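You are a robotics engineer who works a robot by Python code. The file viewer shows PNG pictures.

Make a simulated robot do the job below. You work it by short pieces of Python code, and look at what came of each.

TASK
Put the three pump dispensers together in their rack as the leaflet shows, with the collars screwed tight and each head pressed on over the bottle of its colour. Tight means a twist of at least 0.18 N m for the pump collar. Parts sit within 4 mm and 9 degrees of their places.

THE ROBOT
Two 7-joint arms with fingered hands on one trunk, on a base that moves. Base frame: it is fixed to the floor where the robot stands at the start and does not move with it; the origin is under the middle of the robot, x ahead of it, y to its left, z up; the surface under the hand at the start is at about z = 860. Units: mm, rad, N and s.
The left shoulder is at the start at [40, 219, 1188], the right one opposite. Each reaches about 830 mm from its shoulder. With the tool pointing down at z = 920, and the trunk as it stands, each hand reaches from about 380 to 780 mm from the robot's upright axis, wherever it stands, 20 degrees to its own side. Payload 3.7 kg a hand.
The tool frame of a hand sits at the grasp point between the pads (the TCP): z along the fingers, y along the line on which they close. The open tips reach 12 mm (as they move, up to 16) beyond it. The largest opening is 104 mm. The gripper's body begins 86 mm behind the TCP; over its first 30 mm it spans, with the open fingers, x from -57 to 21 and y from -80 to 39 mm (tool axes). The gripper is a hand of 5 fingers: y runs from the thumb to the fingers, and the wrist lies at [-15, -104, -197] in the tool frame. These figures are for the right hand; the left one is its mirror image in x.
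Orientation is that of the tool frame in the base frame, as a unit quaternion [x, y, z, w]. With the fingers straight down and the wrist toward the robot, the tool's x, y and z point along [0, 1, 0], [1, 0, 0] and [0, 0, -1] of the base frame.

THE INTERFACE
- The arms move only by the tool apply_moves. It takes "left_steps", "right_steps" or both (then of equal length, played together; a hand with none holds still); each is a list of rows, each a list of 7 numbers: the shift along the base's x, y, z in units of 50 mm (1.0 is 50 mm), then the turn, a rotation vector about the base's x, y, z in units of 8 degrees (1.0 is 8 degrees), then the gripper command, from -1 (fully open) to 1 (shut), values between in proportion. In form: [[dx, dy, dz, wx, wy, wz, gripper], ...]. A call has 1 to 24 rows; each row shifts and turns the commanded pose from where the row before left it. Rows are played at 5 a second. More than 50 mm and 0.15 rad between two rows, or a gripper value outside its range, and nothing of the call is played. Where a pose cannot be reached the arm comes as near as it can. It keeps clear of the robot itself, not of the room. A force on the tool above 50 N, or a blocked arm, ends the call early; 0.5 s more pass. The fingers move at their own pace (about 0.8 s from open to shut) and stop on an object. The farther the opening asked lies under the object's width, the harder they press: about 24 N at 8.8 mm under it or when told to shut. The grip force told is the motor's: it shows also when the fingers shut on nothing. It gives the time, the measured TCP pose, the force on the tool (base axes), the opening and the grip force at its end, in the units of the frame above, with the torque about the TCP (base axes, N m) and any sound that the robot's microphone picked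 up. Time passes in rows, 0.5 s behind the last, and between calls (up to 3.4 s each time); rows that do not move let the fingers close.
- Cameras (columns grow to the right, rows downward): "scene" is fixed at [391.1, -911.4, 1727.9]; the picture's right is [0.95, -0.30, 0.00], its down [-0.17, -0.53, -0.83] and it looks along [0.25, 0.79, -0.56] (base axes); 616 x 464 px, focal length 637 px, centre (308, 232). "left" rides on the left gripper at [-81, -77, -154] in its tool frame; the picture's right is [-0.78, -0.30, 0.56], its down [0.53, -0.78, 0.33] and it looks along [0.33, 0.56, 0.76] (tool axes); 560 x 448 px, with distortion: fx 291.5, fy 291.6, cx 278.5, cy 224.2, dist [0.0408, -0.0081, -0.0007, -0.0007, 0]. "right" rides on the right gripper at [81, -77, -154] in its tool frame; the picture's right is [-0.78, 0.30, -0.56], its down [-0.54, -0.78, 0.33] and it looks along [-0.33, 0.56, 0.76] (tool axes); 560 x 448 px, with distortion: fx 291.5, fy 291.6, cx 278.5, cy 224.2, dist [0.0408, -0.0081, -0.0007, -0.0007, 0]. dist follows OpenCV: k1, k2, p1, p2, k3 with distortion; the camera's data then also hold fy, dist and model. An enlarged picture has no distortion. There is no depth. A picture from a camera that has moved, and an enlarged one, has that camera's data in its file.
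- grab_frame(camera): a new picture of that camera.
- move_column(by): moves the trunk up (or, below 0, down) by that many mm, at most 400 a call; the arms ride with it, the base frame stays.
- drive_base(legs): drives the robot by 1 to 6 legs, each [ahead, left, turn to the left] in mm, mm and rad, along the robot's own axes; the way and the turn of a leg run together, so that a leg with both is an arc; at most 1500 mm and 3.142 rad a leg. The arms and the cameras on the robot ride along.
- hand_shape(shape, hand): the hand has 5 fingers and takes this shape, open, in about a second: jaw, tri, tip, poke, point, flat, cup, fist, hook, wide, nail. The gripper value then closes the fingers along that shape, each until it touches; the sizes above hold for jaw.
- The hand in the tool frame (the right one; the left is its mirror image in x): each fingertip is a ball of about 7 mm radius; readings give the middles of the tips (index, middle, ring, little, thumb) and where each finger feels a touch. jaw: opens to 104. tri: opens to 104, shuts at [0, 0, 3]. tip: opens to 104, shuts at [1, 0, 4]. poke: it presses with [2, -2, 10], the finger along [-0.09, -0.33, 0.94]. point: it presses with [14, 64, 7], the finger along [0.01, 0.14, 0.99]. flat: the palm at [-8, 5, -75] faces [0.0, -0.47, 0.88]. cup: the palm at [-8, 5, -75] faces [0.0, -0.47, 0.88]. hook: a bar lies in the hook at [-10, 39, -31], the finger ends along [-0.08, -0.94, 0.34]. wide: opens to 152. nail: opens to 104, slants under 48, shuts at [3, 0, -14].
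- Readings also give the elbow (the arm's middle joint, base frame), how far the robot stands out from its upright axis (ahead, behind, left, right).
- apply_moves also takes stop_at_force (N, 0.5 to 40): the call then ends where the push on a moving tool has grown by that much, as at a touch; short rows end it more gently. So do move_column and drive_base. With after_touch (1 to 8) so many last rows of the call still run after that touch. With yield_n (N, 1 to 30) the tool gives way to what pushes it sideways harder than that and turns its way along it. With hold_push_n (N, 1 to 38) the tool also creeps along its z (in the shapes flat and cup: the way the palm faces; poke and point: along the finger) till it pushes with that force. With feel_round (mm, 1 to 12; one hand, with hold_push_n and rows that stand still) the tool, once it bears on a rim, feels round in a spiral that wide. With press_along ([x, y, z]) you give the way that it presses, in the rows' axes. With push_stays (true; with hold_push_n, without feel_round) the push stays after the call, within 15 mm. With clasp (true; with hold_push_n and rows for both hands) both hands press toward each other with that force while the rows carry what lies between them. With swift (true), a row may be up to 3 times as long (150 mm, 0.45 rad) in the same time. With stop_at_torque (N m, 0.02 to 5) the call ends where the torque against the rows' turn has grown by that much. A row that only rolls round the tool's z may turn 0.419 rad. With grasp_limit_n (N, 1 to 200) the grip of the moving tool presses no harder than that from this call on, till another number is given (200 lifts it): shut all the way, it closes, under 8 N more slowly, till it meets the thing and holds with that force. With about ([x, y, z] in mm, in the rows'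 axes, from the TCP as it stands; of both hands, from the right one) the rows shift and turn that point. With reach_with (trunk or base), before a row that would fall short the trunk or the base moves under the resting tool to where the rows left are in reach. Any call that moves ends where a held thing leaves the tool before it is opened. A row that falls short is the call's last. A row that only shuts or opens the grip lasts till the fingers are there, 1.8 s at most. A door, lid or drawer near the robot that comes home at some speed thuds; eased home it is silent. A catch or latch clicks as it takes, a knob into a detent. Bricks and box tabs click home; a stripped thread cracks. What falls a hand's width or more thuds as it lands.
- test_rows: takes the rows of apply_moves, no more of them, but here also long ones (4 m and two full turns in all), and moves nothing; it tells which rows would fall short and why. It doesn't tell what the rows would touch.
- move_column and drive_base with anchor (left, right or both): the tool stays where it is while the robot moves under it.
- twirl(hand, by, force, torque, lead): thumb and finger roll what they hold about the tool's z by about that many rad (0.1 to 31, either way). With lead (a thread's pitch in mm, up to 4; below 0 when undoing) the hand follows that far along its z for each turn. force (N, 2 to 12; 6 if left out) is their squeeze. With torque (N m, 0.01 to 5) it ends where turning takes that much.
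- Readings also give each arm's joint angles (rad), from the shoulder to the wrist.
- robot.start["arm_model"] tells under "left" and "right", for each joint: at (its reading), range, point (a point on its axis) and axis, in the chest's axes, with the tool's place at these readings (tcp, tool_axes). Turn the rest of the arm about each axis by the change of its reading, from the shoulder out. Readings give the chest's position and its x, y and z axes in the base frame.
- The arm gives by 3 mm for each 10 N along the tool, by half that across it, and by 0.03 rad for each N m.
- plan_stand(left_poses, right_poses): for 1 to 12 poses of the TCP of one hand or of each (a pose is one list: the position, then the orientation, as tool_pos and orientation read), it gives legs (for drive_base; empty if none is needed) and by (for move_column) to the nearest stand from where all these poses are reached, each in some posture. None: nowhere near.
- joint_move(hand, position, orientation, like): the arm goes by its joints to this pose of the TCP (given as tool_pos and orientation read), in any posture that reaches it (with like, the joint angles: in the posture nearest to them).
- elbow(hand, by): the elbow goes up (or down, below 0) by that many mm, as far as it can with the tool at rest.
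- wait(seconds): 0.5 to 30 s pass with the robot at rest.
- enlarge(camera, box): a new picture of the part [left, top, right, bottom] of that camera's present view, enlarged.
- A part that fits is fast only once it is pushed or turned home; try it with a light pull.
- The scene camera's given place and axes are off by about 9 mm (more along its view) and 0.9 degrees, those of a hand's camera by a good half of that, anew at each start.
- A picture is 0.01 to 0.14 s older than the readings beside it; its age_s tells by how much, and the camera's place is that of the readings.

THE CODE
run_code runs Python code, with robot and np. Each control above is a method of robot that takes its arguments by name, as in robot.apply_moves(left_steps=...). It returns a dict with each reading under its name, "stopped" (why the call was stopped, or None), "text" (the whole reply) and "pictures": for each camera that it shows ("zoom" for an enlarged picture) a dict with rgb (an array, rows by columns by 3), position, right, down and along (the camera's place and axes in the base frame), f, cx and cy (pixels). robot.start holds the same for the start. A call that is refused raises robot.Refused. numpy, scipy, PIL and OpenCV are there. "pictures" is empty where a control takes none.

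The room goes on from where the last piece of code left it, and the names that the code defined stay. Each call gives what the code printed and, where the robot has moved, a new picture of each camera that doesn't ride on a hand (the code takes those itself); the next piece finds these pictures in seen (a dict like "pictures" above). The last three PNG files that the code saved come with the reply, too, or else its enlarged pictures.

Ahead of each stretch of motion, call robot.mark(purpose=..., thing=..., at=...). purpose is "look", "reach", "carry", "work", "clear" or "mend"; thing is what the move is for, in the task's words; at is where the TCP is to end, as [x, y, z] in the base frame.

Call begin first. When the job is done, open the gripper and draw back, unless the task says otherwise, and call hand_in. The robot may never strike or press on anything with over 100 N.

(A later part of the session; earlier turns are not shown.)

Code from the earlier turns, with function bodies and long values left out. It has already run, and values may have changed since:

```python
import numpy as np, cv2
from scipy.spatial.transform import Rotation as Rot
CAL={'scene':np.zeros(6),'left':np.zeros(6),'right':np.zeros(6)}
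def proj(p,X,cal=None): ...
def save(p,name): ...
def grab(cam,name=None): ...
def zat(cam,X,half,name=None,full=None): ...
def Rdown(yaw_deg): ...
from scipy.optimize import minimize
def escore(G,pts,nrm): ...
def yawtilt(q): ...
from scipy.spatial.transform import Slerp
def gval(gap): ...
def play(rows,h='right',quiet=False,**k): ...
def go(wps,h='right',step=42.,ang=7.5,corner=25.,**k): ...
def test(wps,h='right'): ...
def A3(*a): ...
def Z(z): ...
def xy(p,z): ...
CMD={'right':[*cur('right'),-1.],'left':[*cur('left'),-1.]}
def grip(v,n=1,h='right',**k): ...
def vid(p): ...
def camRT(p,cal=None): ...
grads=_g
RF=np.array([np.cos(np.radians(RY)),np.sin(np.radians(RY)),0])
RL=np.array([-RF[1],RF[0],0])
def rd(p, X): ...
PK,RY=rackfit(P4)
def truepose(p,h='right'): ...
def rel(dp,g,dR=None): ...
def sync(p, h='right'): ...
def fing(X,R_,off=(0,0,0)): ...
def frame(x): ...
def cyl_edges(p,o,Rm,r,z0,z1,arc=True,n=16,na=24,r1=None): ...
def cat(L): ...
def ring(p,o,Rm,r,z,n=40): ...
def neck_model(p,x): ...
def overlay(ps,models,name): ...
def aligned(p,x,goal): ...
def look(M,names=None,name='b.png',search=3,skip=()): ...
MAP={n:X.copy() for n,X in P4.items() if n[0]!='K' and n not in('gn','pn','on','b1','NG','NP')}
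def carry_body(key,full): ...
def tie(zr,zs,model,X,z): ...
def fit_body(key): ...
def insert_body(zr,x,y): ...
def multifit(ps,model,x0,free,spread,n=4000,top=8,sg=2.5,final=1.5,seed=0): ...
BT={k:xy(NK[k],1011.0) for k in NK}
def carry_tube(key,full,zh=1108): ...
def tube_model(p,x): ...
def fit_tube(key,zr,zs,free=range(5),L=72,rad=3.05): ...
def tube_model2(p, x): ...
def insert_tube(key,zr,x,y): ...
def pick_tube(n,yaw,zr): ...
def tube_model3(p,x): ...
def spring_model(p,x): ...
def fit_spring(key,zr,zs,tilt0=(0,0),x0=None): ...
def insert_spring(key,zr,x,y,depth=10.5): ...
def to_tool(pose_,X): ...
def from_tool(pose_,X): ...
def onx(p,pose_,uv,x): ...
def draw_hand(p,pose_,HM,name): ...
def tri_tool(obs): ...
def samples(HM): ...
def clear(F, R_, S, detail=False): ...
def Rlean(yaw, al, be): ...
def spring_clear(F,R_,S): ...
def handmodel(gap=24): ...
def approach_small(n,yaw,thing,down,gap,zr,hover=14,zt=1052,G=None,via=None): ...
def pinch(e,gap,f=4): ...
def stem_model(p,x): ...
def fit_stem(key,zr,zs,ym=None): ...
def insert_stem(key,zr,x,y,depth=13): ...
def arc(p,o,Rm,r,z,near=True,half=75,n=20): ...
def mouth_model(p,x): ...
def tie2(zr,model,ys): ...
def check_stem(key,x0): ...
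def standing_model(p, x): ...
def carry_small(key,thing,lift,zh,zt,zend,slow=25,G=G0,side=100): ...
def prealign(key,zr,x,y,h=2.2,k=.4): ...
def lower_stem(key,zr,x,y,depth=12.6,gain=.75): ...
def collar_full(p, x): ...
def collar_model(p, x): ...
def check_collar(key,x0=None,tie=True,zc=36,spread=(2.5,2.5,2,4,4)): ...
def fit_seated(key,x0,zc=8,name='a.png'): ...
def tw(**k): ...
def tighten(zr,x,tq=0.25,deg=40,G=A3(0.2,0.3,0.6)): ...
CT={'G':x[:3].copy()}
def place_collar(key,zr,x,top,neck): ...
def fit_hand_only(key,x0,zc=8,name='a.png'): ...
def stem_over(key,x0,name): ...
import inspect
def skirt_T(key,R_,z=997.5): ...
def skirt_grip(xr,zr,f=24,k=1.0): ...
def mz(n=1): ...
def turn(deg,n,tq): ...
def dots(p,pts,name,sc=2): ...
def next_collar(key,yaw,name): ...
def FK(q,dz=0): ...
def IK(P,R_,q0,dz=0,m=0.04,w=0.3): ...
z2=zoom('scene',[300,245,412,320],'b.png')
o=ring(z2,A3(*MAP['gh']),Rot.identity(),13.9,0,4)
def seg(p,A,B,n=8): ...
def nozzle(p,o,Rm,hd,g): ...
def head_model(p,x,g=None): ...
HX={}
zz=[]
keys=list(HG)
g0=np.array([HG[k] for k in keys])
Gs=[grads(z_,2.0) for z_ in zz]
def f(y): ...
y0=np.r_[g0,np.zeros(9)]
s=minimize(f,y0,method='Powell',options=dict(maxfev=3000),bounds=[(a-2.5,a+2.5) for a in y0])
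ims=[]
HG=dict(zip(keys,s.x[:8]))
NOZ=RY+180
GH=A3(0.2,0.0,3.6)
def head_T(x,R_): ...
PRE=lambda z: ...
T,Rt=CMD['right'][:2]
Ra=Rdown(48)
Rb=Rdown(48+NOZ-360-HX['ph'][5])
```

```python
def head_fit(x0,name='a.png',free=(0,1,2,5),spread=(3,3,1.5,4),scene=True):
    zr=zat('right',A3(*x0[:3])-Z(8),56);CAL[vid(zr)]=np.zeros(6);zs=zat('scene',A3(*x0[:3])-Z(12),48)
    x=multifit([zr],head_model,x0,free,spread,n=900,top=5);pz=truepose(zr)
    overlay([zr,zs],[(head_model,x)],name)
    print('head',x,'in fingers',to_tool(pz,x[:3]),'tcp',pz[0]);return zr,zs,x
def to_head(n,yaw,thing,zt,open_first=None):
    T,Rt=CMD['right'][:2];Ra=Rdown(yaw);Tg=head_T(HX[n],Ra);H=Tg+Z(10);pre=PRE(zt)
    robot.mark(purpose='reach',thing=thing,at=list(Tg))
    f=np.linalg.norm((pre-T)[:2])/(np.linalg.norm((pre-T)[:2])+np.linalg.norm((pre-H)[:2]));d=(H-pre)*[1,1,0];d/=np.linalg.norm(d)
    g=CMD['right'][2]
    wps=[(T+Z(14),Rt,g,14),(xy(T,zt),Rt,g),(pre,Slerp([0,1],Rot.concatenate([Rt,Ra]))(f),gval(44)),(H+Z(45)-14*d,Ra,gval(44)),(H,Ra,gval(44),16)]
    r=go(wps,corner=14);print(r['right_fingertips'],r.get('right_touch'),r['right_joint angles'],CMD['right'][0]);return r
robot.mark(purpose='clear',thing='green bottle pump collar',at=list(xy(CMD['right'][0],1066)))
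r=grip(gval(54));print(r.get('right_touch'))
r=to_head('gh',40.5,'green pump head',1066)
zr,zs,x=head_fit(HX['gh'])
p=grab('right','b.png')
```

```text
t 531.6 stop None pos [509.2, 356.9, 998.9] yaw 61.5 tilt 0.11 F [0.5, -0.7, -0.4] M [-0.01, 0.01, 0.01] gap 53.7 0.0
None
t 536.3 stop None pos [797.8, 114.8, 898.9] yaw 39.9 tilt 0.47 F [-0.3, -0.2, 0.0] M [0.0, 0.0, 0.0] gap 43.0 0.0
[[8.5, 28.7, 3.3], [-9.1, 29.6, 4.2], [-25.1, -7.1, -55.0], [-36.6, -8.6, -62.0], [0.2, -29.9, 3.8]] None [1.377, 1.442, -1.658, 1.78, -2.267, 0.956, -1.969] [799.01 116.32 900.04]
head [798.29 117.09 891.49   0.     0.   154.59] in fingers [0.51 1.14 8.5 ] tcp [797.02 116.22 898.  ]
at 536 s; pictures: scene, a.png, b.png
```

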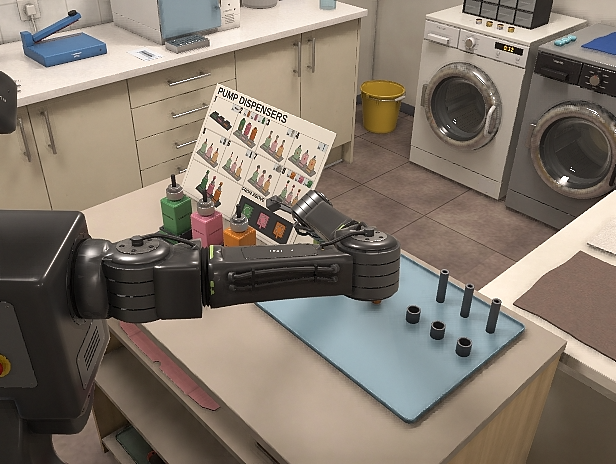

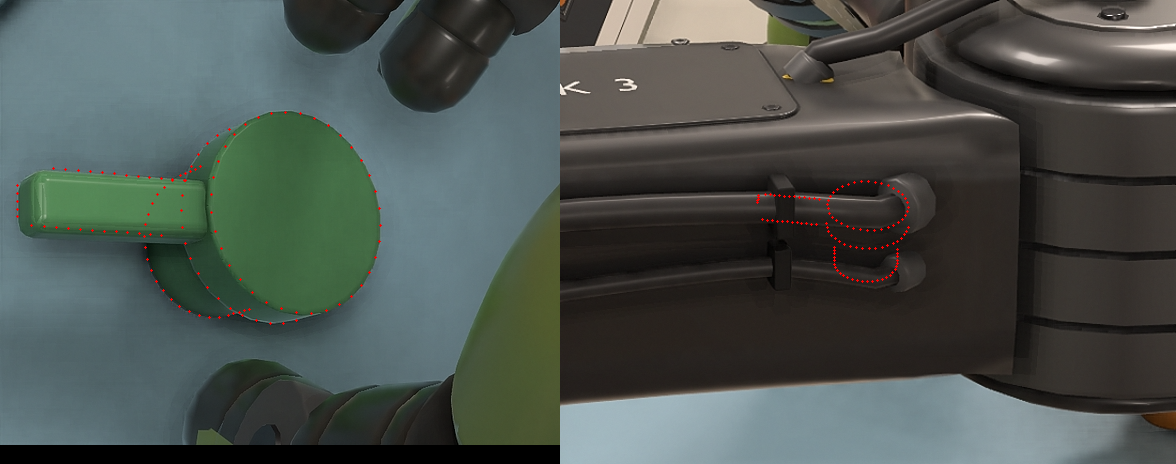

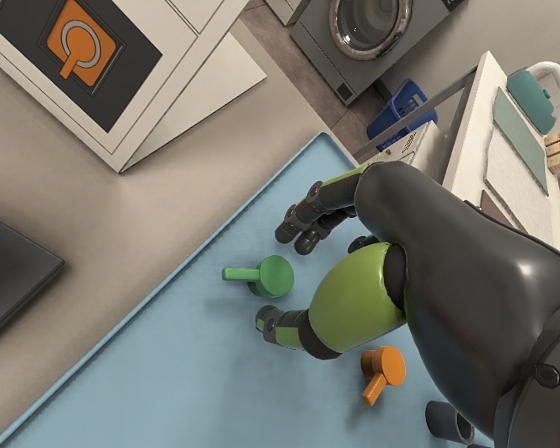

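```python
Gr=grads(zr,1.6);Gs=[grads(z_,1.6) for z_ in zz]
HG.update(w=3.9,n0=-1.3,n1=-6.6);keys=list(HG);g0=np.array([HG[k] for k in keys]);xh=x.copy();xh[5]=156.5
def f(y):
    g=dict(zip(keys,y[:8]));s=0
    for i,(n,z_,G) in enumerate(zip(['gh','oh','ph'],zz,Gs)):
        x=HX[n].copy();x[[0,1,5]]+=y[8+3*i:11+3*i];s-=escore(G,*head_model(z_,x,g))
    x=xh.copy();x[[0,1,2,5]]+=y[17:21];s-=3*escore(Gr,*head_model(zr,x,g));return s
y0=np.r_[g0,np.zeros(13)];s=minimize(f,y0,method='Powell',options=dict(maxfev=5000),bounds=[(a-1.5,a+1.5) for a in y0])
print(dict(zip(keys,s.x[:8].round(2))),s.x[8:],s.fun,f(y0))
HG=dict(zip(keys,s.x[:8]));x=xh.copy();x[[0,1,2,5]]+=s.x[17:21]
overlay([zr,zz[0]],[(head_model,x)],'a.png');print(x,to_tool(truepose(zr),x[:3]))
```

```text
{'rd': np.float64(14.11), 'td': np.float64(7.72), 'rs': np.float64(10.87), 'h': np.float64(24.29), 'L': np.float64(37.57), 'w': np.float64(3.69), 'n0': np.float64(-1.76), 'n1': np.float64(-7.02)} [-0.06 -0.03  0.38 -0.08 -0.04  0.16 -0.03 -0.09 -0.26 -0.03  0.06 -0.09 -0.19] -4.635687746814592 -4.325183411472163
[798.26 117.15 891.4    0.     0.   156.31] [0.57 1.15 8.59]
at 536 s; pictures: a.png
```

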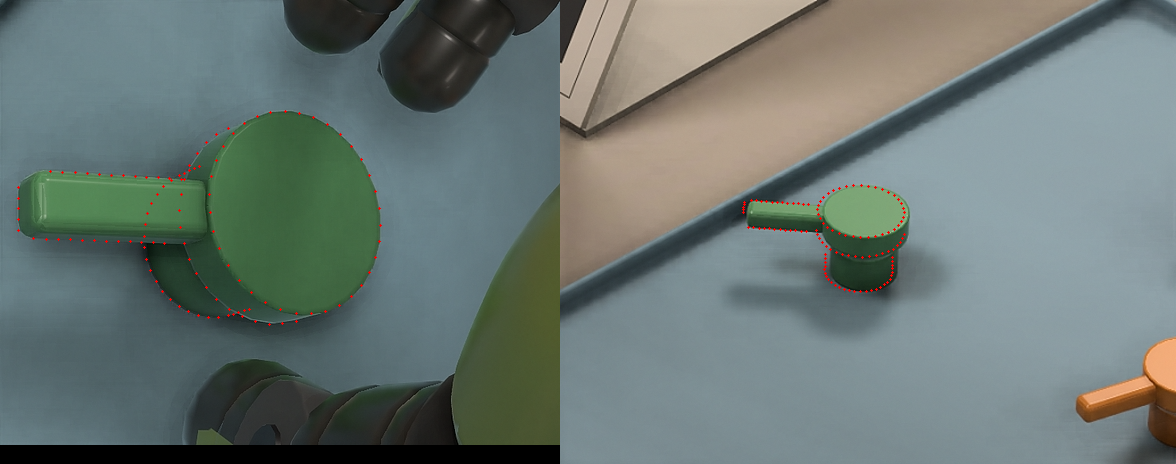

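```python
def head_down(zr,x,k=0.7,ztop=0.0):
    pz=truepose(zr);q=to_tool(pz,x[:3]);e=pz[1].apply(q-A3(GH[0],GH[1],ztop));e[:2]*=k;print('e',e)
    assert np.linalg.norm(e[:2])<4 and -14<e[2]<0
    r=play([rel(e*.6,gval(38)),rel(e*.4,gval(34)),rel((0,0,0),gval(34))]);print(r['right_fingertips'],r.get('right_touch'));return r
r=head_down(zr,x)
zr,zs,x=head_fit(x,spread=(2,2,1.5,2))
```

```text
e [ 0.42  0.74 -8.59]
t 537.4 stop None pos [798.3, 115.1, 891.2] yaw 39.9 tilt 0.41 F [0.2, -0.3, 0.2] M [0.0, -0.01, 0.0] gap 33.4 0.0
[[8.4, 24.7, 4.4], [-8.8, 24.7, 3.8], [-25.1, -7.1, -55.0], [-36.6, -8.6, -62.0], [-0.3, -26.1, 3.5]] None
head [802.11 118.32 892.31   0.     0.   162.35] in fingers [-0.69  2.8   0.03] tcp [798.76 117.34 890.35]
at 537 s; pictures: scene, a.png
```

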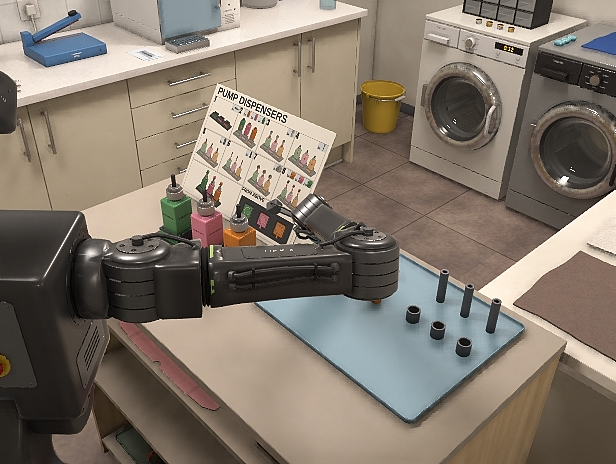

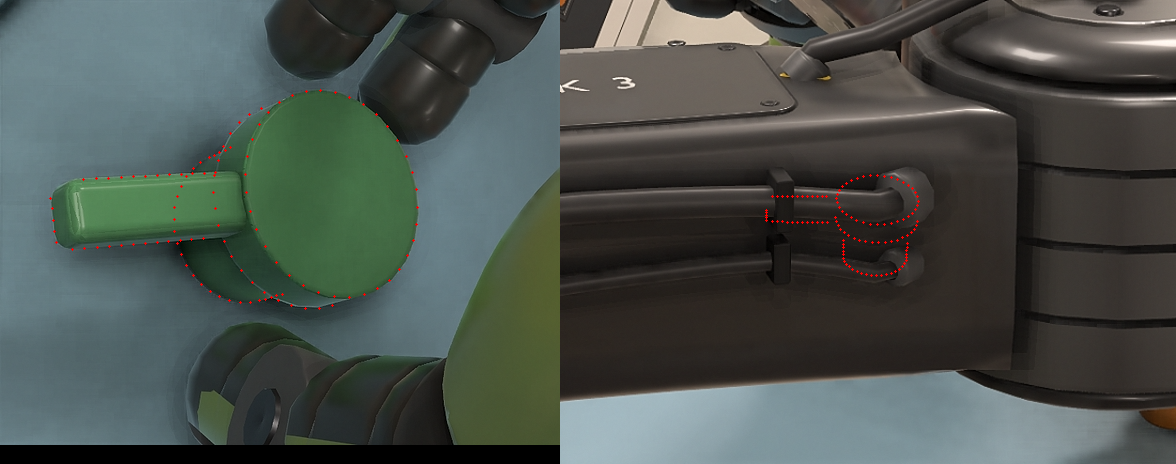

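```python
r=grip(1,2,grasp_limit_n=6);print(r['right_fingertips'],r.get('right_touch'))
zr,zs,x=head_fit(x,free=(0,1,2,3,4,5),spread=(2,2,1.5,2,2,4))
```

```text
t 538.5 stop None pos [798.4, 114.9, 891.1] yaw 39.9 tilt 0.34 F [0.5, 0.1, 0.3] M [-0.01, 0.02, -0.02] gap 22.3 4.3
[[8.9, 18.8, 4.0], [-9.0, 18.9, 4.8], [-24.8, -7.4, -57.8], [-35.7, -7.4, -65.6], [-0.4, -17.7, 3.7]] [[5.9, 14.0, 4.6], [-6.6, 14.2, 4.3], None, None, [-1.4, -12.1, 3.2]]
head [800.76 117.25 892.44  -0.02  -0.21 159.25] in fingers [-0.45  1.   -0.21] tcp [798.94 117.24 890.24]
at 538 s; pictures: scene, a.png
```

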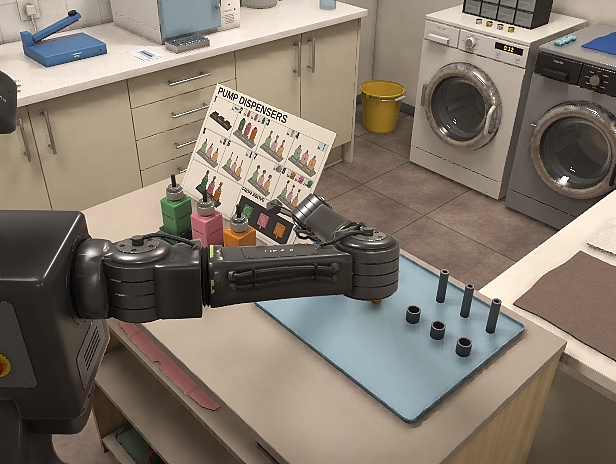

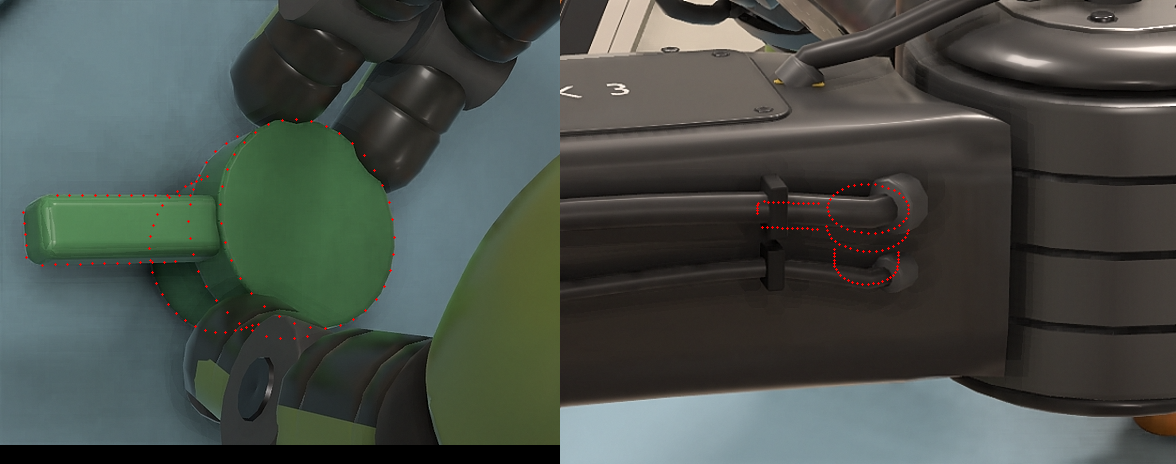

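```python
def carry_head(key,thing,zr,x,zt=1092,zh=1076,f=18):
    pz=truepose(zr);q=to_tool(pz,x[:3]);sync(grab('right'));T,Rt=CMD['right'][:2]
    dy=(NOZ-x[5]+180)%360-180;yaw0=yawtilt(pz[1].as_quat())[0];Rk=Rdown(yaw0+dy);print('place yaw',yaw0+dy,'q',q)
    H=fing(xy(A3(*CT[key]),zh),Rk,q);pre=PRE(zt)
    robot.mark(purpose='carry',thing=thing,at=list(xy(H,1058)))
    fr=np.linalg.norm((pre-T)[:2])/(np.linalg.norm((pre-T)[:2])+np.linalg.norm((pre-H)[:2]))
    wps=[(T+Z(30),Rt,1,25),(pre,Rdown(yaw0+dy*max(fr,.45)),1),(xy(H,zt),Rk,1),(H,Rk,1,9)]
    r=go(wps,corner=16,grasp_limit_n=f);print(r.get('right_touch'),r['right_fingertips'],r['right_joint angles'],CMD['right'][0])
    return np.r_[xy(A3(*CT[key]),zh),0,0,NOZ]
x0=carry_head('G','green pump head',zr,x)
zr=zat('right',xy(A3(*CT['G']),1050),75,'a.png');zs=zat('scene',xy(A3(*CT['G']),1045),55,'b.png')
```

```text
place yaw 94.12908387953951 q [-0.45  1.   -0.21]
t 543.3 stop None pos [509.4, 355.9, 1073.8] yaw 94.2 tilt 0.26 F [0.1, -0.7, 1.1] M [0.02, 0.0, -0.01] gap 20.2 12.4
[[5.2, 14.3, 4.4], [-7.8, 13.9, 3.9], None, None, [-1.0, -12.7, 2.8]] [[9.0, 16.6, 3.5], [-9.0, 18.6, 4.2], [-24.3, -4.0, -65.3], [-36.7, -5.8, -70.2], [-0.1, -16.9, 3.5]] [1.696, 0.658, -1.492, 1.473, -1.768, 1.143, -2.674] [ 509.85  357.31 1073.79]
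at 543 s; pictures: scene, a.png, b.png
```

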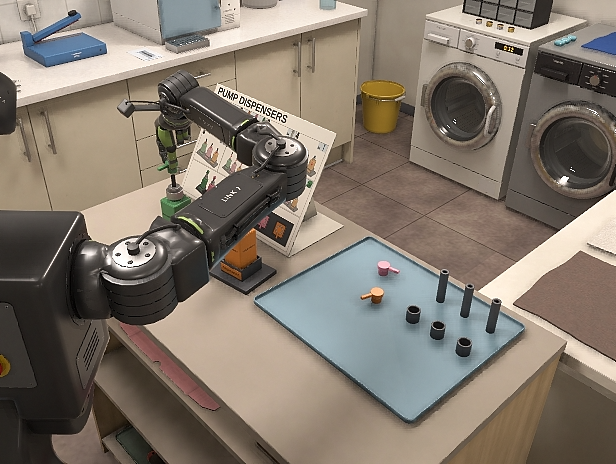

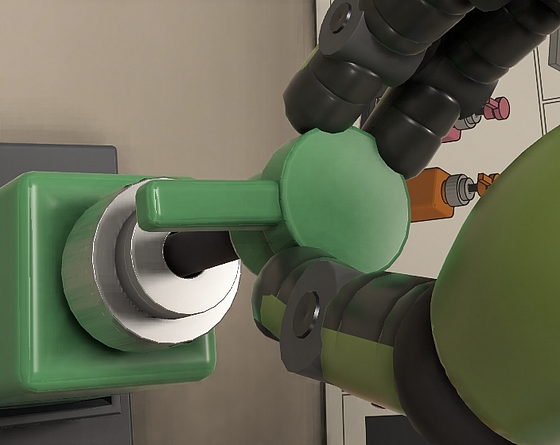

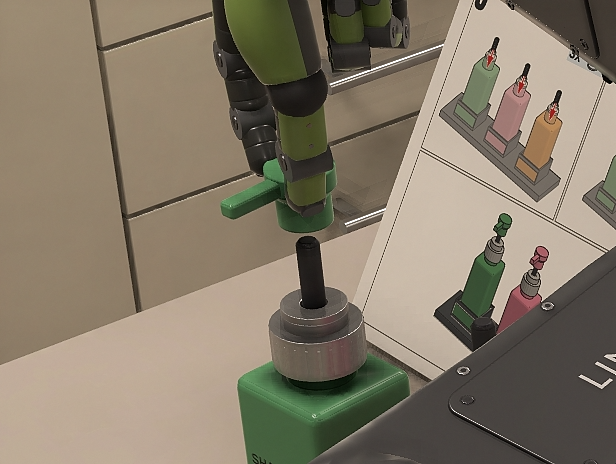

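```python
def stem_model(p,z):
    # z: top xyz, base xy (at the collar top)
    a=A3(*z[:3]);b=A3(z[3],z[4],1014.);d=(a-b);L=np.linalg.norm(d);d/=L
    Rm=Rot.align_vectors([d],[[0,0,1]])[0]
    return cat([cyl_edges(p,a,Rm,4.68,-L+1,-3,arc=False,n=20),arc(p,a,Rm,3.4,-.1,False,80,8)])
def rig(key,xh0,name='a.png',zs_=1043.2,stem=True):
    c=A3(*CT[key]);zr=zat('right',xy(c,xh0[2]-22),66);zs=zat('scene',xy(c,1038),50);CAL[vid(zr)]=np.zeros(6)
    xc=multifit([zs],collar_model,np.r_[c,0,0],(0,1),[3,3],n=300,top=4)
    xr=multifit([zr],collar_model,xc,(0,1),[3.5,3.5],n=400,top=4)
    CAL[vid(zr)]=np.r_[xc[:2]-xr[:2],0,0,0,0]
    xh=multifit([zr,zs],head_model,xh0,range(6),[3,3,2,2,2,3],n=2000,top=5)
    xs=multifit([zr,zs],stem_model,[xc[0],xc[1],zs_,xc[0],xc[1]],(0,1,3,4),[2,2,1,1],n=500,top=4) if stem else np.array([xc[0],xc[1],zs_,xc[0],xc[1]])
    overlay([zr,zs],[(head_model,xh),(stem_model,xs),(collar_model,xc)],name)
    bot=A3(*xh[:3])+frame(xh).apply([0,0,-HG['h']])
    print('collar',xc[:3],'hand-only',xr[:2],'\nstem',xs,'\nhead',xh,'bottom',bot,'fingers',to_tool(truepose(zr),xh[:3]),'\nstem - bottom',xs[:3]-bot)
    return zr,zs,xc,xs,xh
zr,zs,xc,xs,xh=rig('G',x0)
```

```text
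collar [ 510.25  358.82 1014.06] hand-only [509.02 358.08] 
stem [ 510.31  357.91 1043.2   510.6   359.19] 
head [ 510.66  358.15 1076.09   -1.36   -1.63  213.58] bottom [ 511.35  357.57 1051.81] fingers [-1.42  1.51 -0.18] 
stem - bottom [-1.04  0.34 -8.61]
at 543 s; pictures: a.png
```

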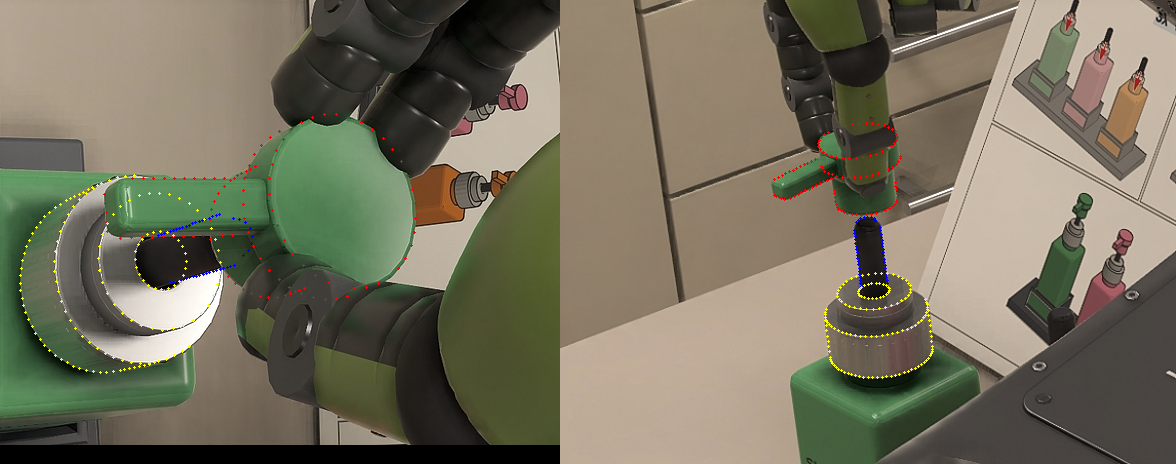

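```python
def head_step(zr,xs,xh,gap=1.5,k=0.8,kt=0.8,dyaw=True):
    Rh=frame(xh);bot=A3(*xh[:3])+Rh.apply([0,0,-HG['h']]);T,R_=truepose(zr)
    dR=Rot.from_rotvec(-kt*Rh.as_rotvec()+(np.radians([0,0,(NOZ-xh[5]+180)%360-180]) if dyaw else 0))
    e=A3(*xs[:3])+Z(gap)-bot;e[:2]*=k
    dp=bot+e+dR.apply(T-bot)-T;print('e',e,'dp',dp,np.degrees(dR.as_rotvec()))
    h=Rot.from_rotvec(dR.as_rotvec()/2)
    r=play([rel(dp*.55,1,h),rel(dp*.45,1,h),rel((0,0,0),1)],stop_at_force=3)
    return r,np.r_[bot+e+Z(HG['h']),0,0,NOZ]
r,x0=head_step(zr,xs,xh)
zr,zs,xc,xs,xh=rig('G',x0)
z_=zat('scene',xy(A3(*CT['G']),1045),20,'b.png')
```

```text
e [-0.83  0.27 -7.11] dp [-0.33 -0.14 -7.09] [ 1.08  1.3  -0.12]
t 544.3 stop None pos [509.9, 356.3, 1067.3] yaw 94.2 tilt 1.56 F [-0.6, -0.4, 0.0] M [-0.01, 0.02, 0.02] gap 20.2 11.9
collar [ 510.24  358.83 1014.06] hand-only [509.19 358.28] 
stem [ 510.64  360.08 1043.2   510.38  357.72] 
head [ 511.7   357.5  1069.36    0.7     0.1   213.37] bottom [ 511.66  357.8  1045.07] fingers [-1.61  1.38  0.17] 
stem - bottom [-1.02  2.28 -1.87]
at 544 s; pictures: scene, a.png, b.png
```

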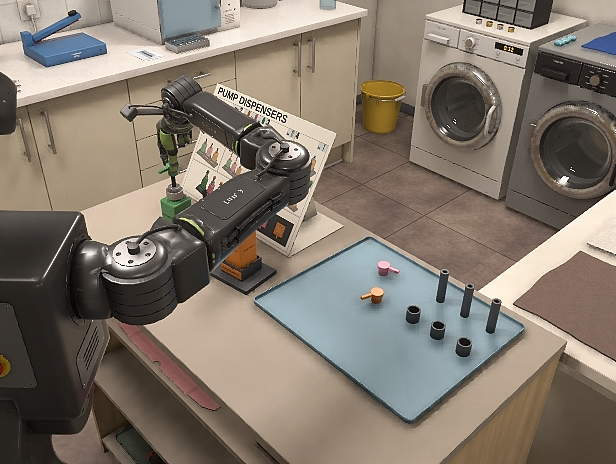

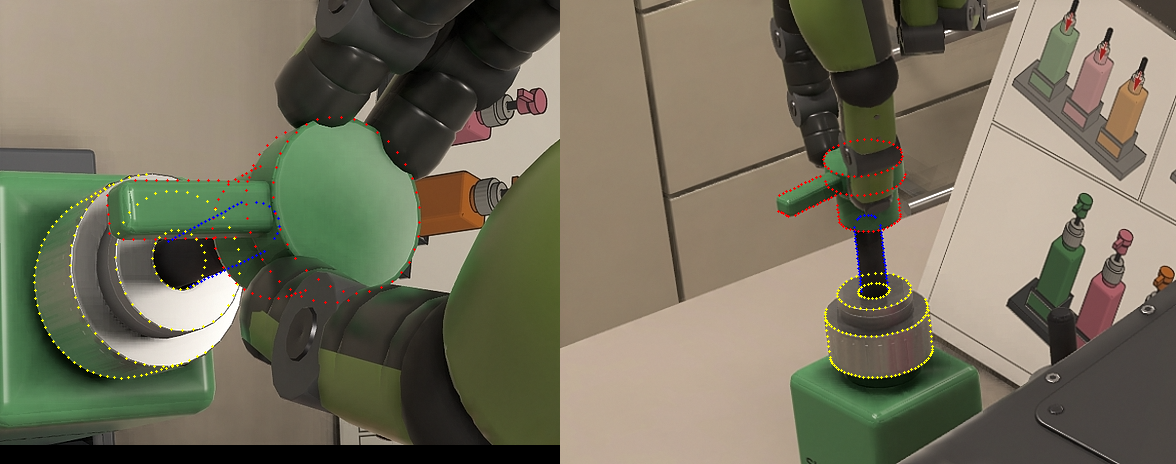

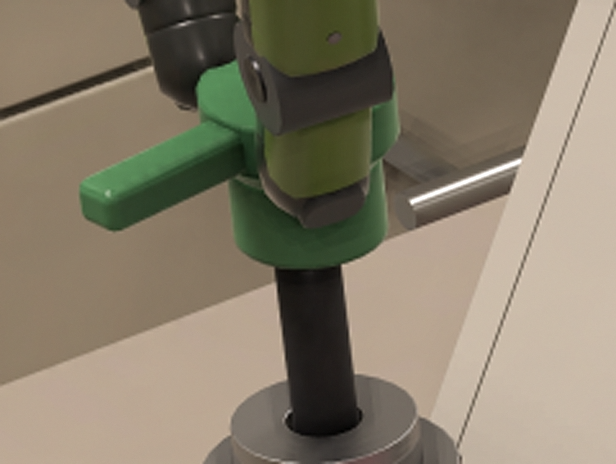

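```python
def tail(r):
    t=r['text'];return t[:t.find('left_tool_pos')].strip().replace('\n',' | ')[:260]+' || '+t[t.find('chest axes'):].split('\n',1)[-1][:300] if '\n' in t[t.find('chest axes'):].strip() else t[:t.find('left_tool_pos')].strip().replace('\n',' | ')[:260]
robot.mark(purpose='work',thing='green pump head',at=[509,357,1056])
r=play([rel((-1.3,.6,-.6),1),rel((0,0,-.8),1)]+[rel((0,0,-1.5),1)]*6,stop_at_force=3.5);print(tail(r),r.get('right_touch'))
x0=xh.copy();x0[2]+=r['right_tool_pos'][2]-1067.3;x0[:2]=510.3,358.4
zr,zs,xc,xs,xh=rig('G',x0,stem=False)
z_=zat('scene',xy(A3(*CT['G']),1040),22,'b.png')
```

```text
t 546.7 stop stopped in row 8 (right hand): the force on the tool changed by as much as was asked; the commanded pose now lies on the row's line, as far along as the tool got pos [508.2, 355.1, 1058.8] yaw 94.2 tilt 1.56 F [0.3, 0.5, -0.3] M [-0.01, -0.03, 0.03] gap 20.2 17.9
time: 546.7 || stopped in row 8 (right hand): the force on the tool changed by as much as was asked; the commanded pose now lies on the row's line, as far along as the tool got [[6.5, 13.1, 3.2], [-7.9, 14.2, 4.3], None, None, [-1.9, -12.0, 3.6]]
collar [ 510.21  358.81 1014.06] hand-only [509.88 358.02] 
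stem [ 510.21  358.81 1043.2   510.21  358.81] 
head [ 510.19  358.37 1060.72    0.35    0.56  216.23] bottom [ 509.96  358.52 1036.43] fingers [-1.89  1.27 -0.45] 
stem - bottom [0.25 0.29 6.77]
at 547 s; pictures: scene, a.png, b.png
```

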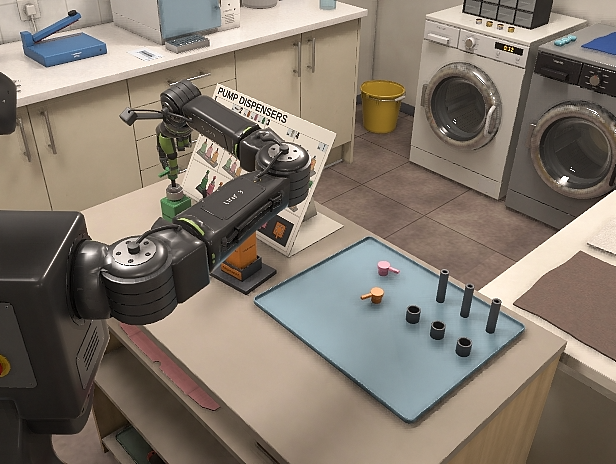

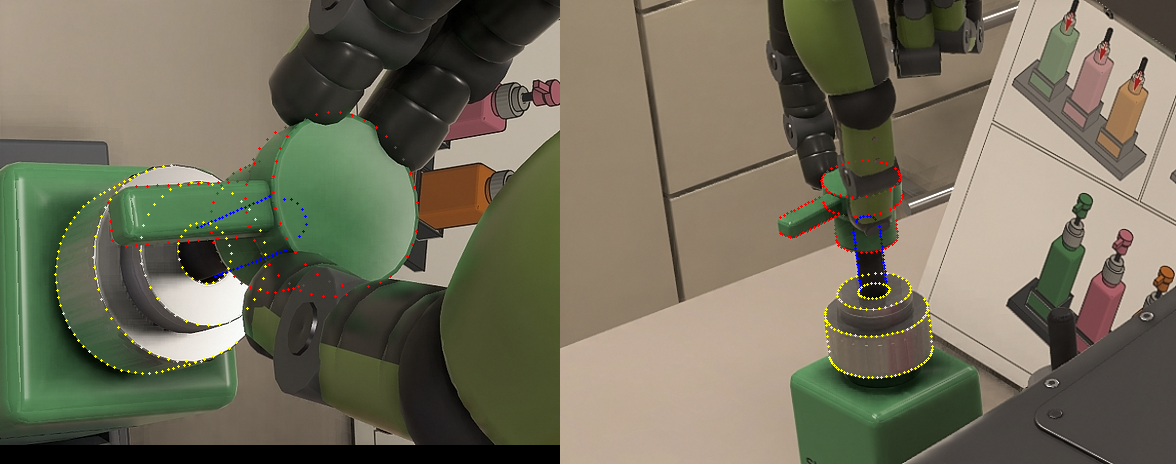

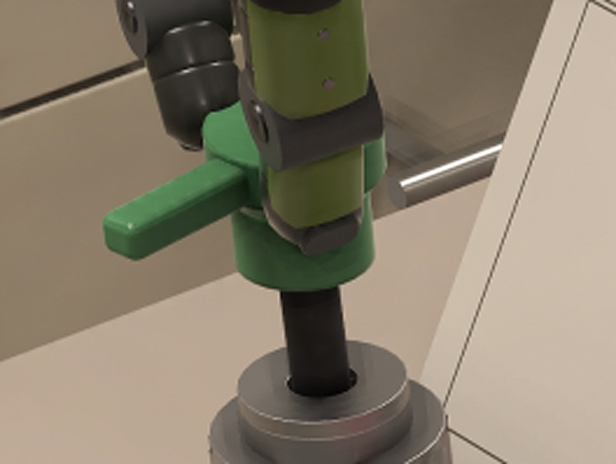

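```python
sync_z=r['right_tool_pos'][2]
for i in range(4):
    rows=[rel((0,0,-1.5),1,Rot.from_euler('z',-1 if i==0 else 0,degrees=True))]*2
    r=play(rows,stop_at_force=12,grasp_limit_n=24);print('   ',tail(r),[k for k in r if 'sound' in k])
    if r['stopped'] or r['right_contact_force'][2]>9 or 'sound' in r['text']:break
x0=xh.copy();x0[2]+=r['right_tool_pos'][2]-sync_z
zr,zs,xc,xs,xh=rig('G',x0,stem=False)
z_=zat('scene',xy(A3(*CT['G']),1035),22,'b.png')
```

```text
t 547.6 stop None pos [509.9, 355.2, 1056.5] yaw 91.9 tilt 1.63 F [0.1, 0.0, 3.1] M [0.02, 0.0, 0.0] gap 20.8 23.9
    time: 547.6 []
t 548.3 stop None pos [509.0, 357.1, 1055.7] yaw 91.8 tilt 1.81 F [-0.1, -0.5, 6.0] M [0.03, -0.01, -0.02] gap 19.3 24.1
    time: 548.3 []
t 549.0 stop None pos [509.0, 357.0, 1053.9] yaw 91.9 tilt 1.75 F [-0.1, -0.1, 7.7] M [0.01, -0.03, -0.01] gap 19.3 24.3
    time: 549.0 []
t 549.9 stop None pos [509.0, 357.5, 1050.7] yaw 91.9 tilt 1.81 F [-0.2, -0.8, 6.9] M [0.01, -0.03, -0.01] gap 19.3 23.7
    time: 549.9 || heard: snap []
collar [ 510.23  358.72 1014.06] hand-only [508.97 358.07] 
stem [ 510.23  358.72 1043.2   510.23  358.72] 
head [ 510.81  359.04 1054.34    0.74    0.33  211.28] bottom [ 510.67  359.35 1030.05] fingers [-1.98  1.58 -1.18] 
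stem - bottom [-0.44 -0.64 13.15]
at 550 s; pictures: scene, a.png, b.png
```

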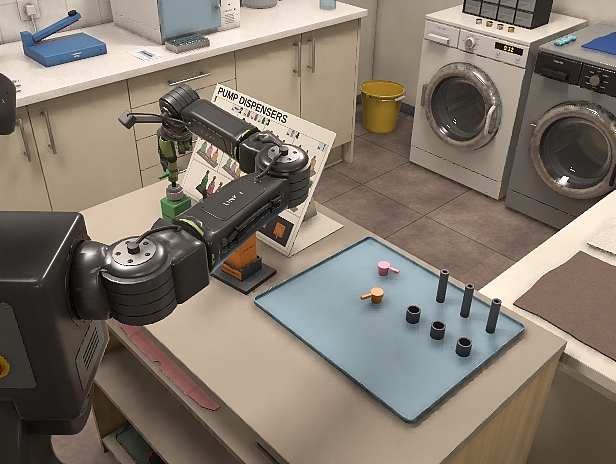

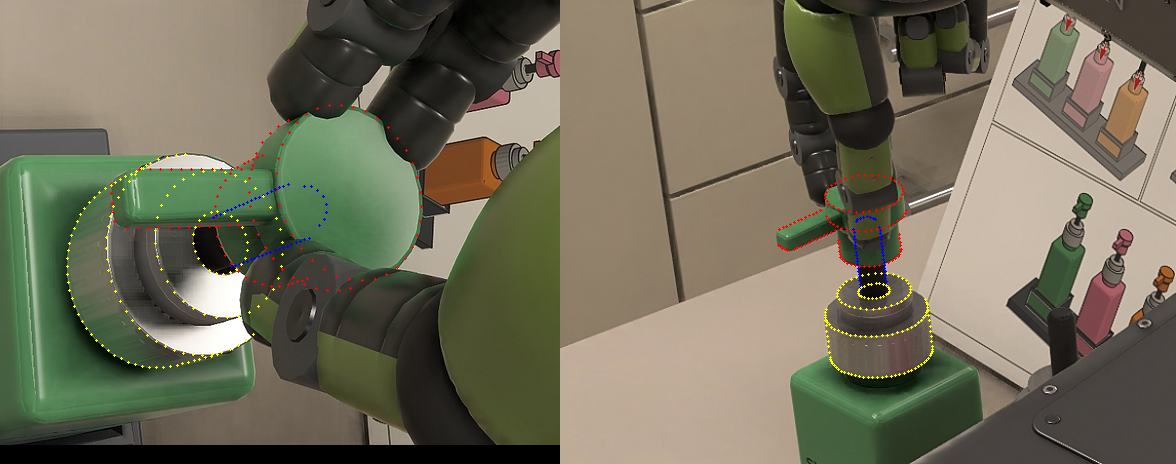

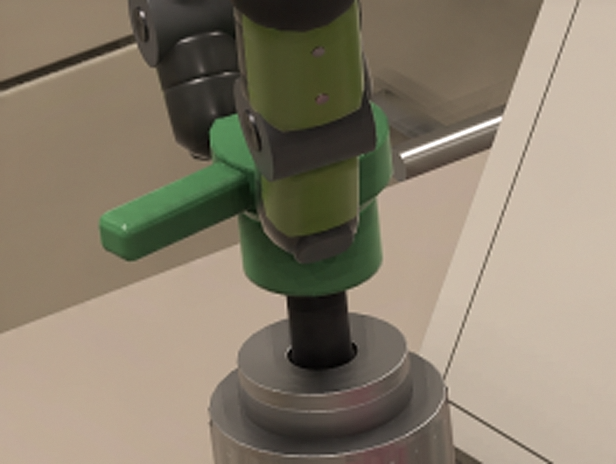

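```python
z0=r['right_tool_pos'][2]
r=play([rel((0,0,1.8),1)]*3+[rel((0,0,0),1)]*3);print(tail(r),r.get('right_mean force'))
x0=xh.copy();x0[2]+=r['right_tool_pos'][2]-z0
zr,zs,xc,xs,xh=rig('G',x0,stem=False)
```

```text
t 551.3 stop None pos [508.4, 356.9, 1052.3] yaw 92.1 tilt 1.56 F [1.1, 0.6, 2.1] M [0.02, -0.03, 0.01] gap 19.7 16.7
time: 551.3 [-0.09, -0.25, 2.18]
collar [ 510.3   358.45 1014.06] hand-only [511.11 359.19] 
stem [ 510.3   358.45 1043.2   510.3   358.45] 
head [ 511.16  358.11 1054.55    0.53    0.64  214.04] bottom [ 510.89  358.34 1030.26] fingers [-2.51  1.83  0.26] 
stem - bottom [-0.59  0.11 12.94]
at 551 s; pictures: scene, a.png
```

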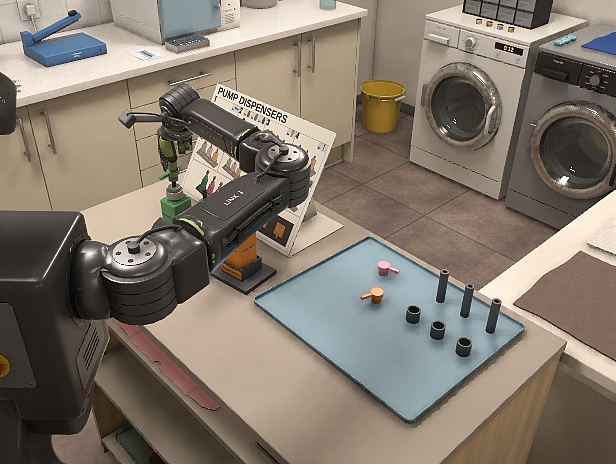

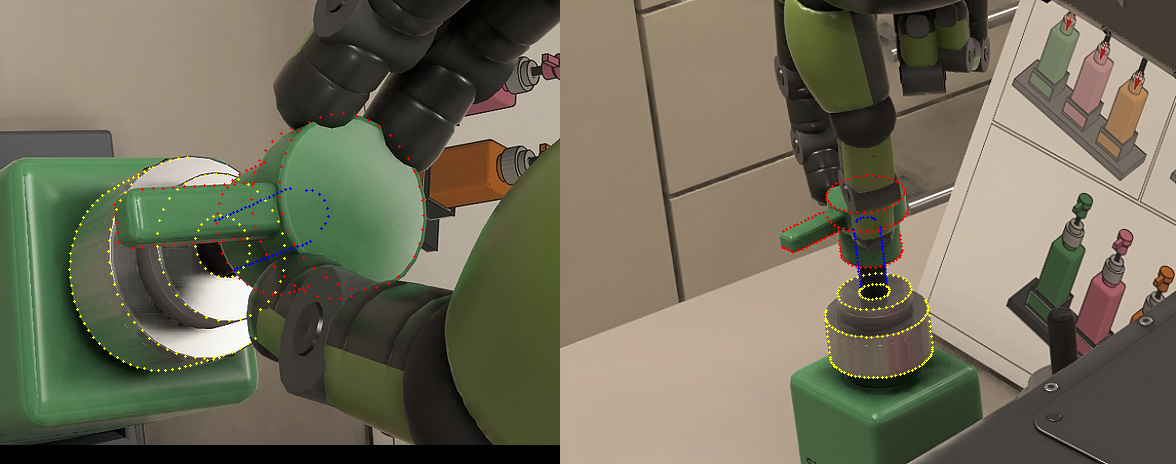

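```python
z0=r['right_tool_pos'][2]
r=play([rel((0,0,1.4),1)]*2+[rel((0,0,0),1)]*3);print(tail(r),r.get('right_mean force'))
x0=xh.copy();x0[2]+=r['right_tool_pos'][2]-z0
zr,zs,xc,xs,xh=rig('G',x0,stem=False)
```

```text
t 552.8 stop None pos [509.2, 356.6, 1055.0] yaw 92.1 tilt 1.47 F [-0.7, 0.1, -0.2] M [0.0, 0.02, 0.05] gap 19.7 16.9
time: 552.8 [-0.34, -0.12, -0.26]
collar [ 510.25  358.61 1014.06] hand-only [510.12 357.07] 
stem [ 510.25  358.61 1043.2   510.25  358.61] 
head [ 511.35  357.76 1056.83    0.27    0.06  212.57] bottom [ 511.32  357.87 1032.54] fingers [-2.03  0.82 -1.06] 
stem - bottom [-1.08  0.74 10.66]
at 553 s; pictures: scene, a.png
```

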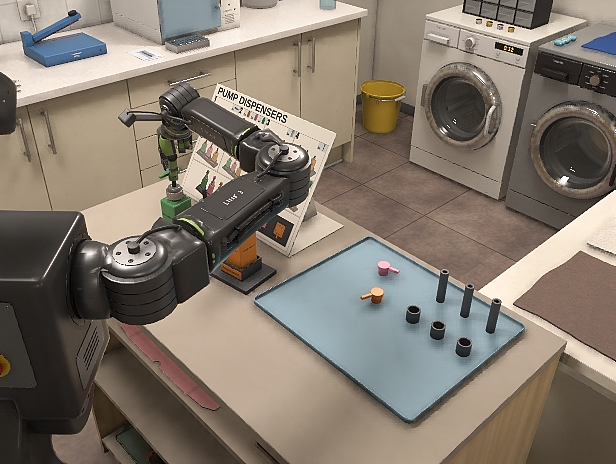

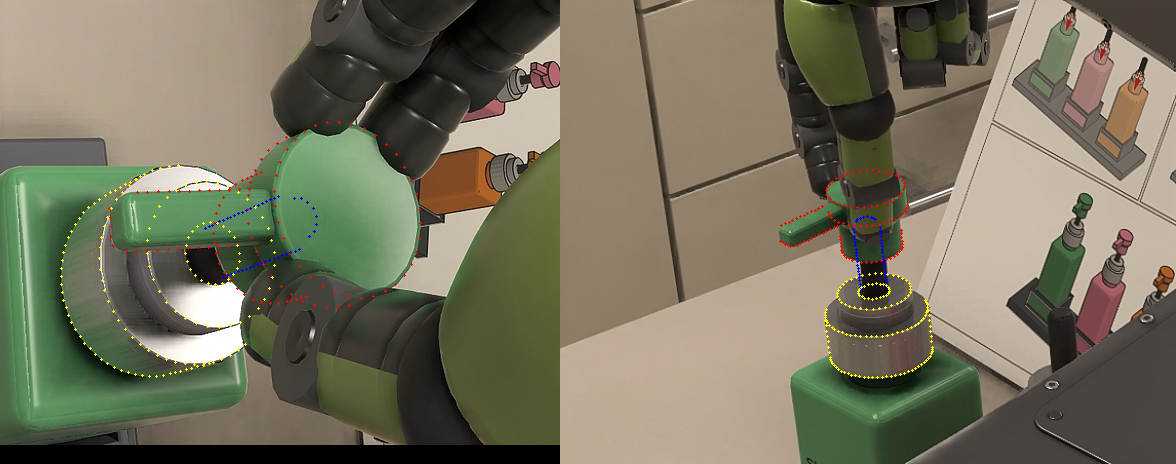

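```python
zsA=zat('scene',xy(A3(*CT['G']),1025),32)
z0=r['right_tool_pos'][2]
r=play([rel((0,0,1.1),1)]*2+[rel((0,0,0),1)]*3);print(tail(r),r.get('right_mean force'))
zsB=zat('scene',xy(A3(*CT['G']),1025),32)
for z_ in (zsA,zsB):
    c_=multifit([z_],collar_model,np.r_[510.25,358.7,1014.06,0,0],(0,2),[2,3],n=300,top=4);h_=multifit([z_],head_model,xh,(0,2),[2,3],n=300,top=4);print(c_,h_,h_[2]-c_[2])
save(np.hstack([zsA['rgb'],zsB['rgb']]),'a.png')
```

```text
t 554.1 stop None pos [509.5, 357.3, 1057.6] yaw 92.1 tilt 1.47 F [0.5, -0.5, 0.1] M [-0.01, -0.01, 0.0] gap 20.4 16.7
time: 554.1 [-0.05, 0.06, -0.23]
[ 510.7  358.7 1013.6    0.     0. ] [ 511.34  357.76 1056.69    0.27    0.06  212.57] 43.085410603086075
[ 510.53  358.7  1013.7     0.      0.  ] [ 511.21  357.76 1059.74    0.27    0.06  212.57] 46.045345859622785
at 554 s; pictures: scene, a.png
```

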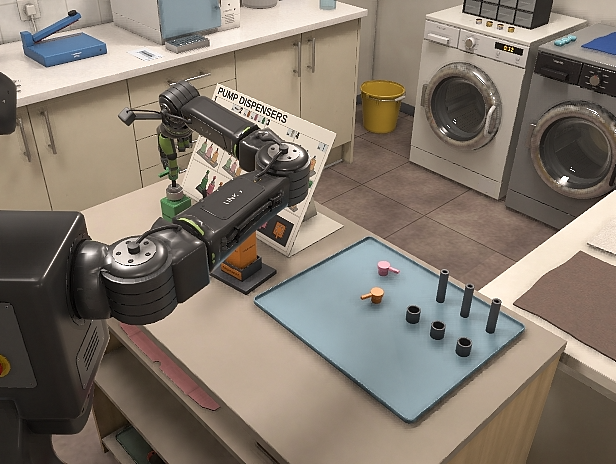

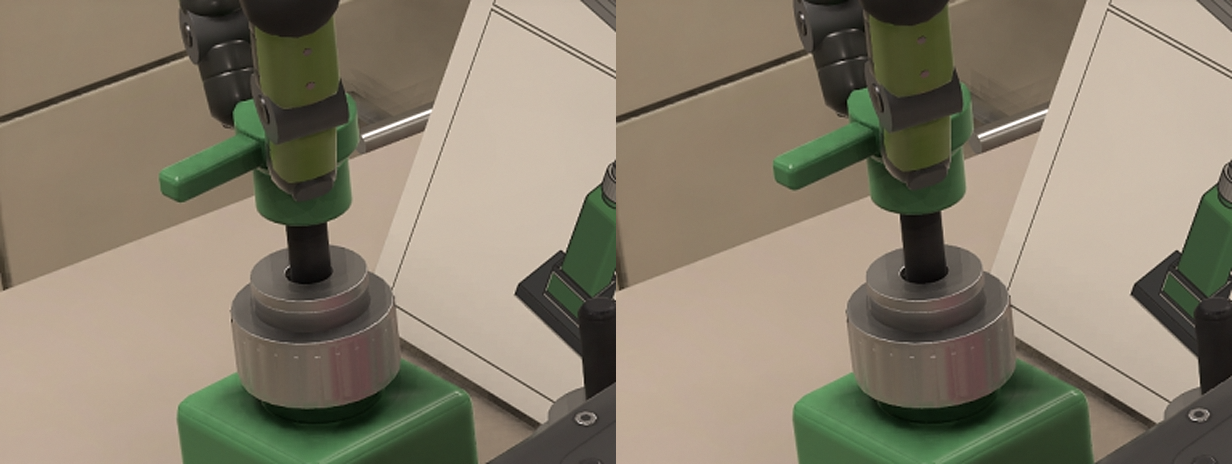

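```python
r=play([rel((0,0,-1.6),1)]*3+[rel((0,0,0),1)]*3,stop_at_force=2.5);print(tail(r),r.get('right_mean force'))
zsB=zat('scene',xy(A3(*CT['G']),1025),32,'a.png')
c_=multifit([zsB],collar_model,np.r_[510.25,358.7,1014.06,0,0],(0,2),[2,3],n=300,top=4);h_=multifit([zsB],head_model,xh,(0,2),[2,3],n=300,top=4);print(c_,h_,h_[2]-c_[2])
```

```text
t 555.5 stop None pos [508.2, 354.7, 1052.8] yaw 92.1 tilt 1.47 F [-0.1, -0.5, 0.8] M [0.02, -0.01, -0.01] gap 20.4 16.9
time: 555.5 [0.11, 0.07, 0.76]
[ 510.51  358.7  1013.64    0.      0.  ] [ 510.73  357.76 1055.09    0.27    0.06  212.57] 41.45237647395993
at 556 s; pictures: scene, a.png
```

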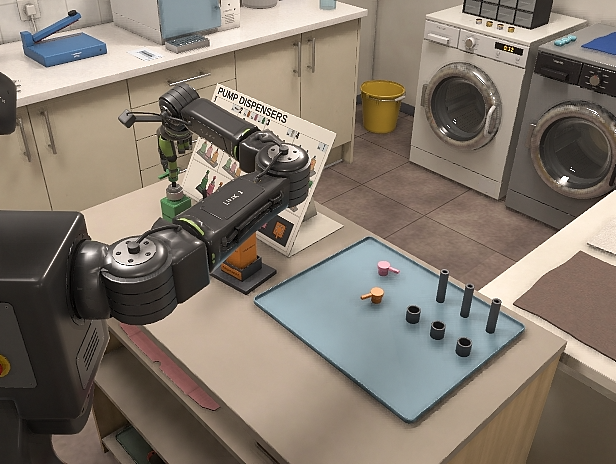

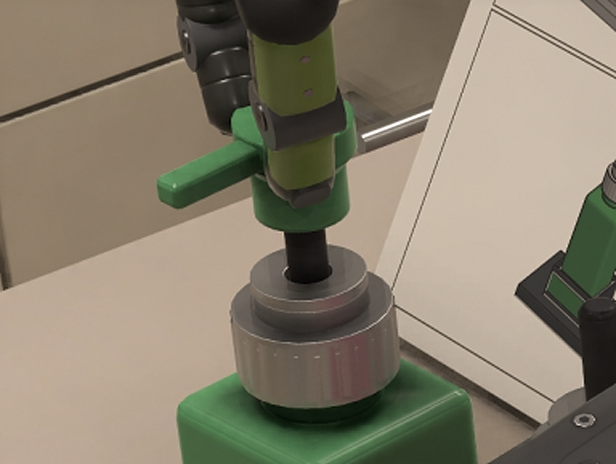

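```python
robot.mark(purpose='clear',thing='green pump head',at=list(xy(CMD['right'][0],1080)))
r=grip(gval(44));print(r.get('right_touch'))
sync(grab('right'))
zr,zs,xc,xs,xh=rig('G',np.r_[510.7,358,1055,0,0,NOZ],name='b.png',stem=False)
r=to_head('ph',48,'pink pump head',1080)
zr,zs,x=head_fit(HX['ph'])
zg=zat('scene',xy(A3(*CT['G']),1030),40,'c.png')
```

```text
t 556.8 stop None pos [508.1, 355.0, 1052.4] yaw 92.1 tilt 1.47 F [0.0, -0.8, 0.0] M [-0.01, -0.01, 0.01] gap 44.4 0.1
None
collar [ 510.19  358.76 1014.06] hand-only [509.25 358.43] 
stem [ 510.19  358.76 1043.2   510.19  358.76] 
head [ 510.39  357.78 1055.58    1.21   -0.21  211.11] bottom [ 510.47  358.29 1031.29] fingers [-2.06  0.77 -0.85] 
stem - bottom [-0.28  0.47 11.91]
t 561.8 stop None pos [920.3, 95.8, 898.1] yaw 48.2 tilt 0.26 F [-0.8, -0.5, 0.5] M [0.0, 0.01, 0.02] gap 44.7 0.1
[[7.2, 28.9, 4.3], [-9.0, 29.0, 4.4], [-24.6, -7.3, -56.6], [-36.4, -7.8, -62.0], [0.0, -30.7, 2.8]] None [1.332, 1.405, -1.604, 1.269, -1.777, 0.686, -2.731] [918.8   95.95 900.03]
head [919.92  95.22 892.     0.     0.   -53.45] in fingers [ 1.   -1.61  8.82] tcp [920.97  95.89 898.82]
at 562 s; pictures: scene, b.png, a.png, c.png
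```

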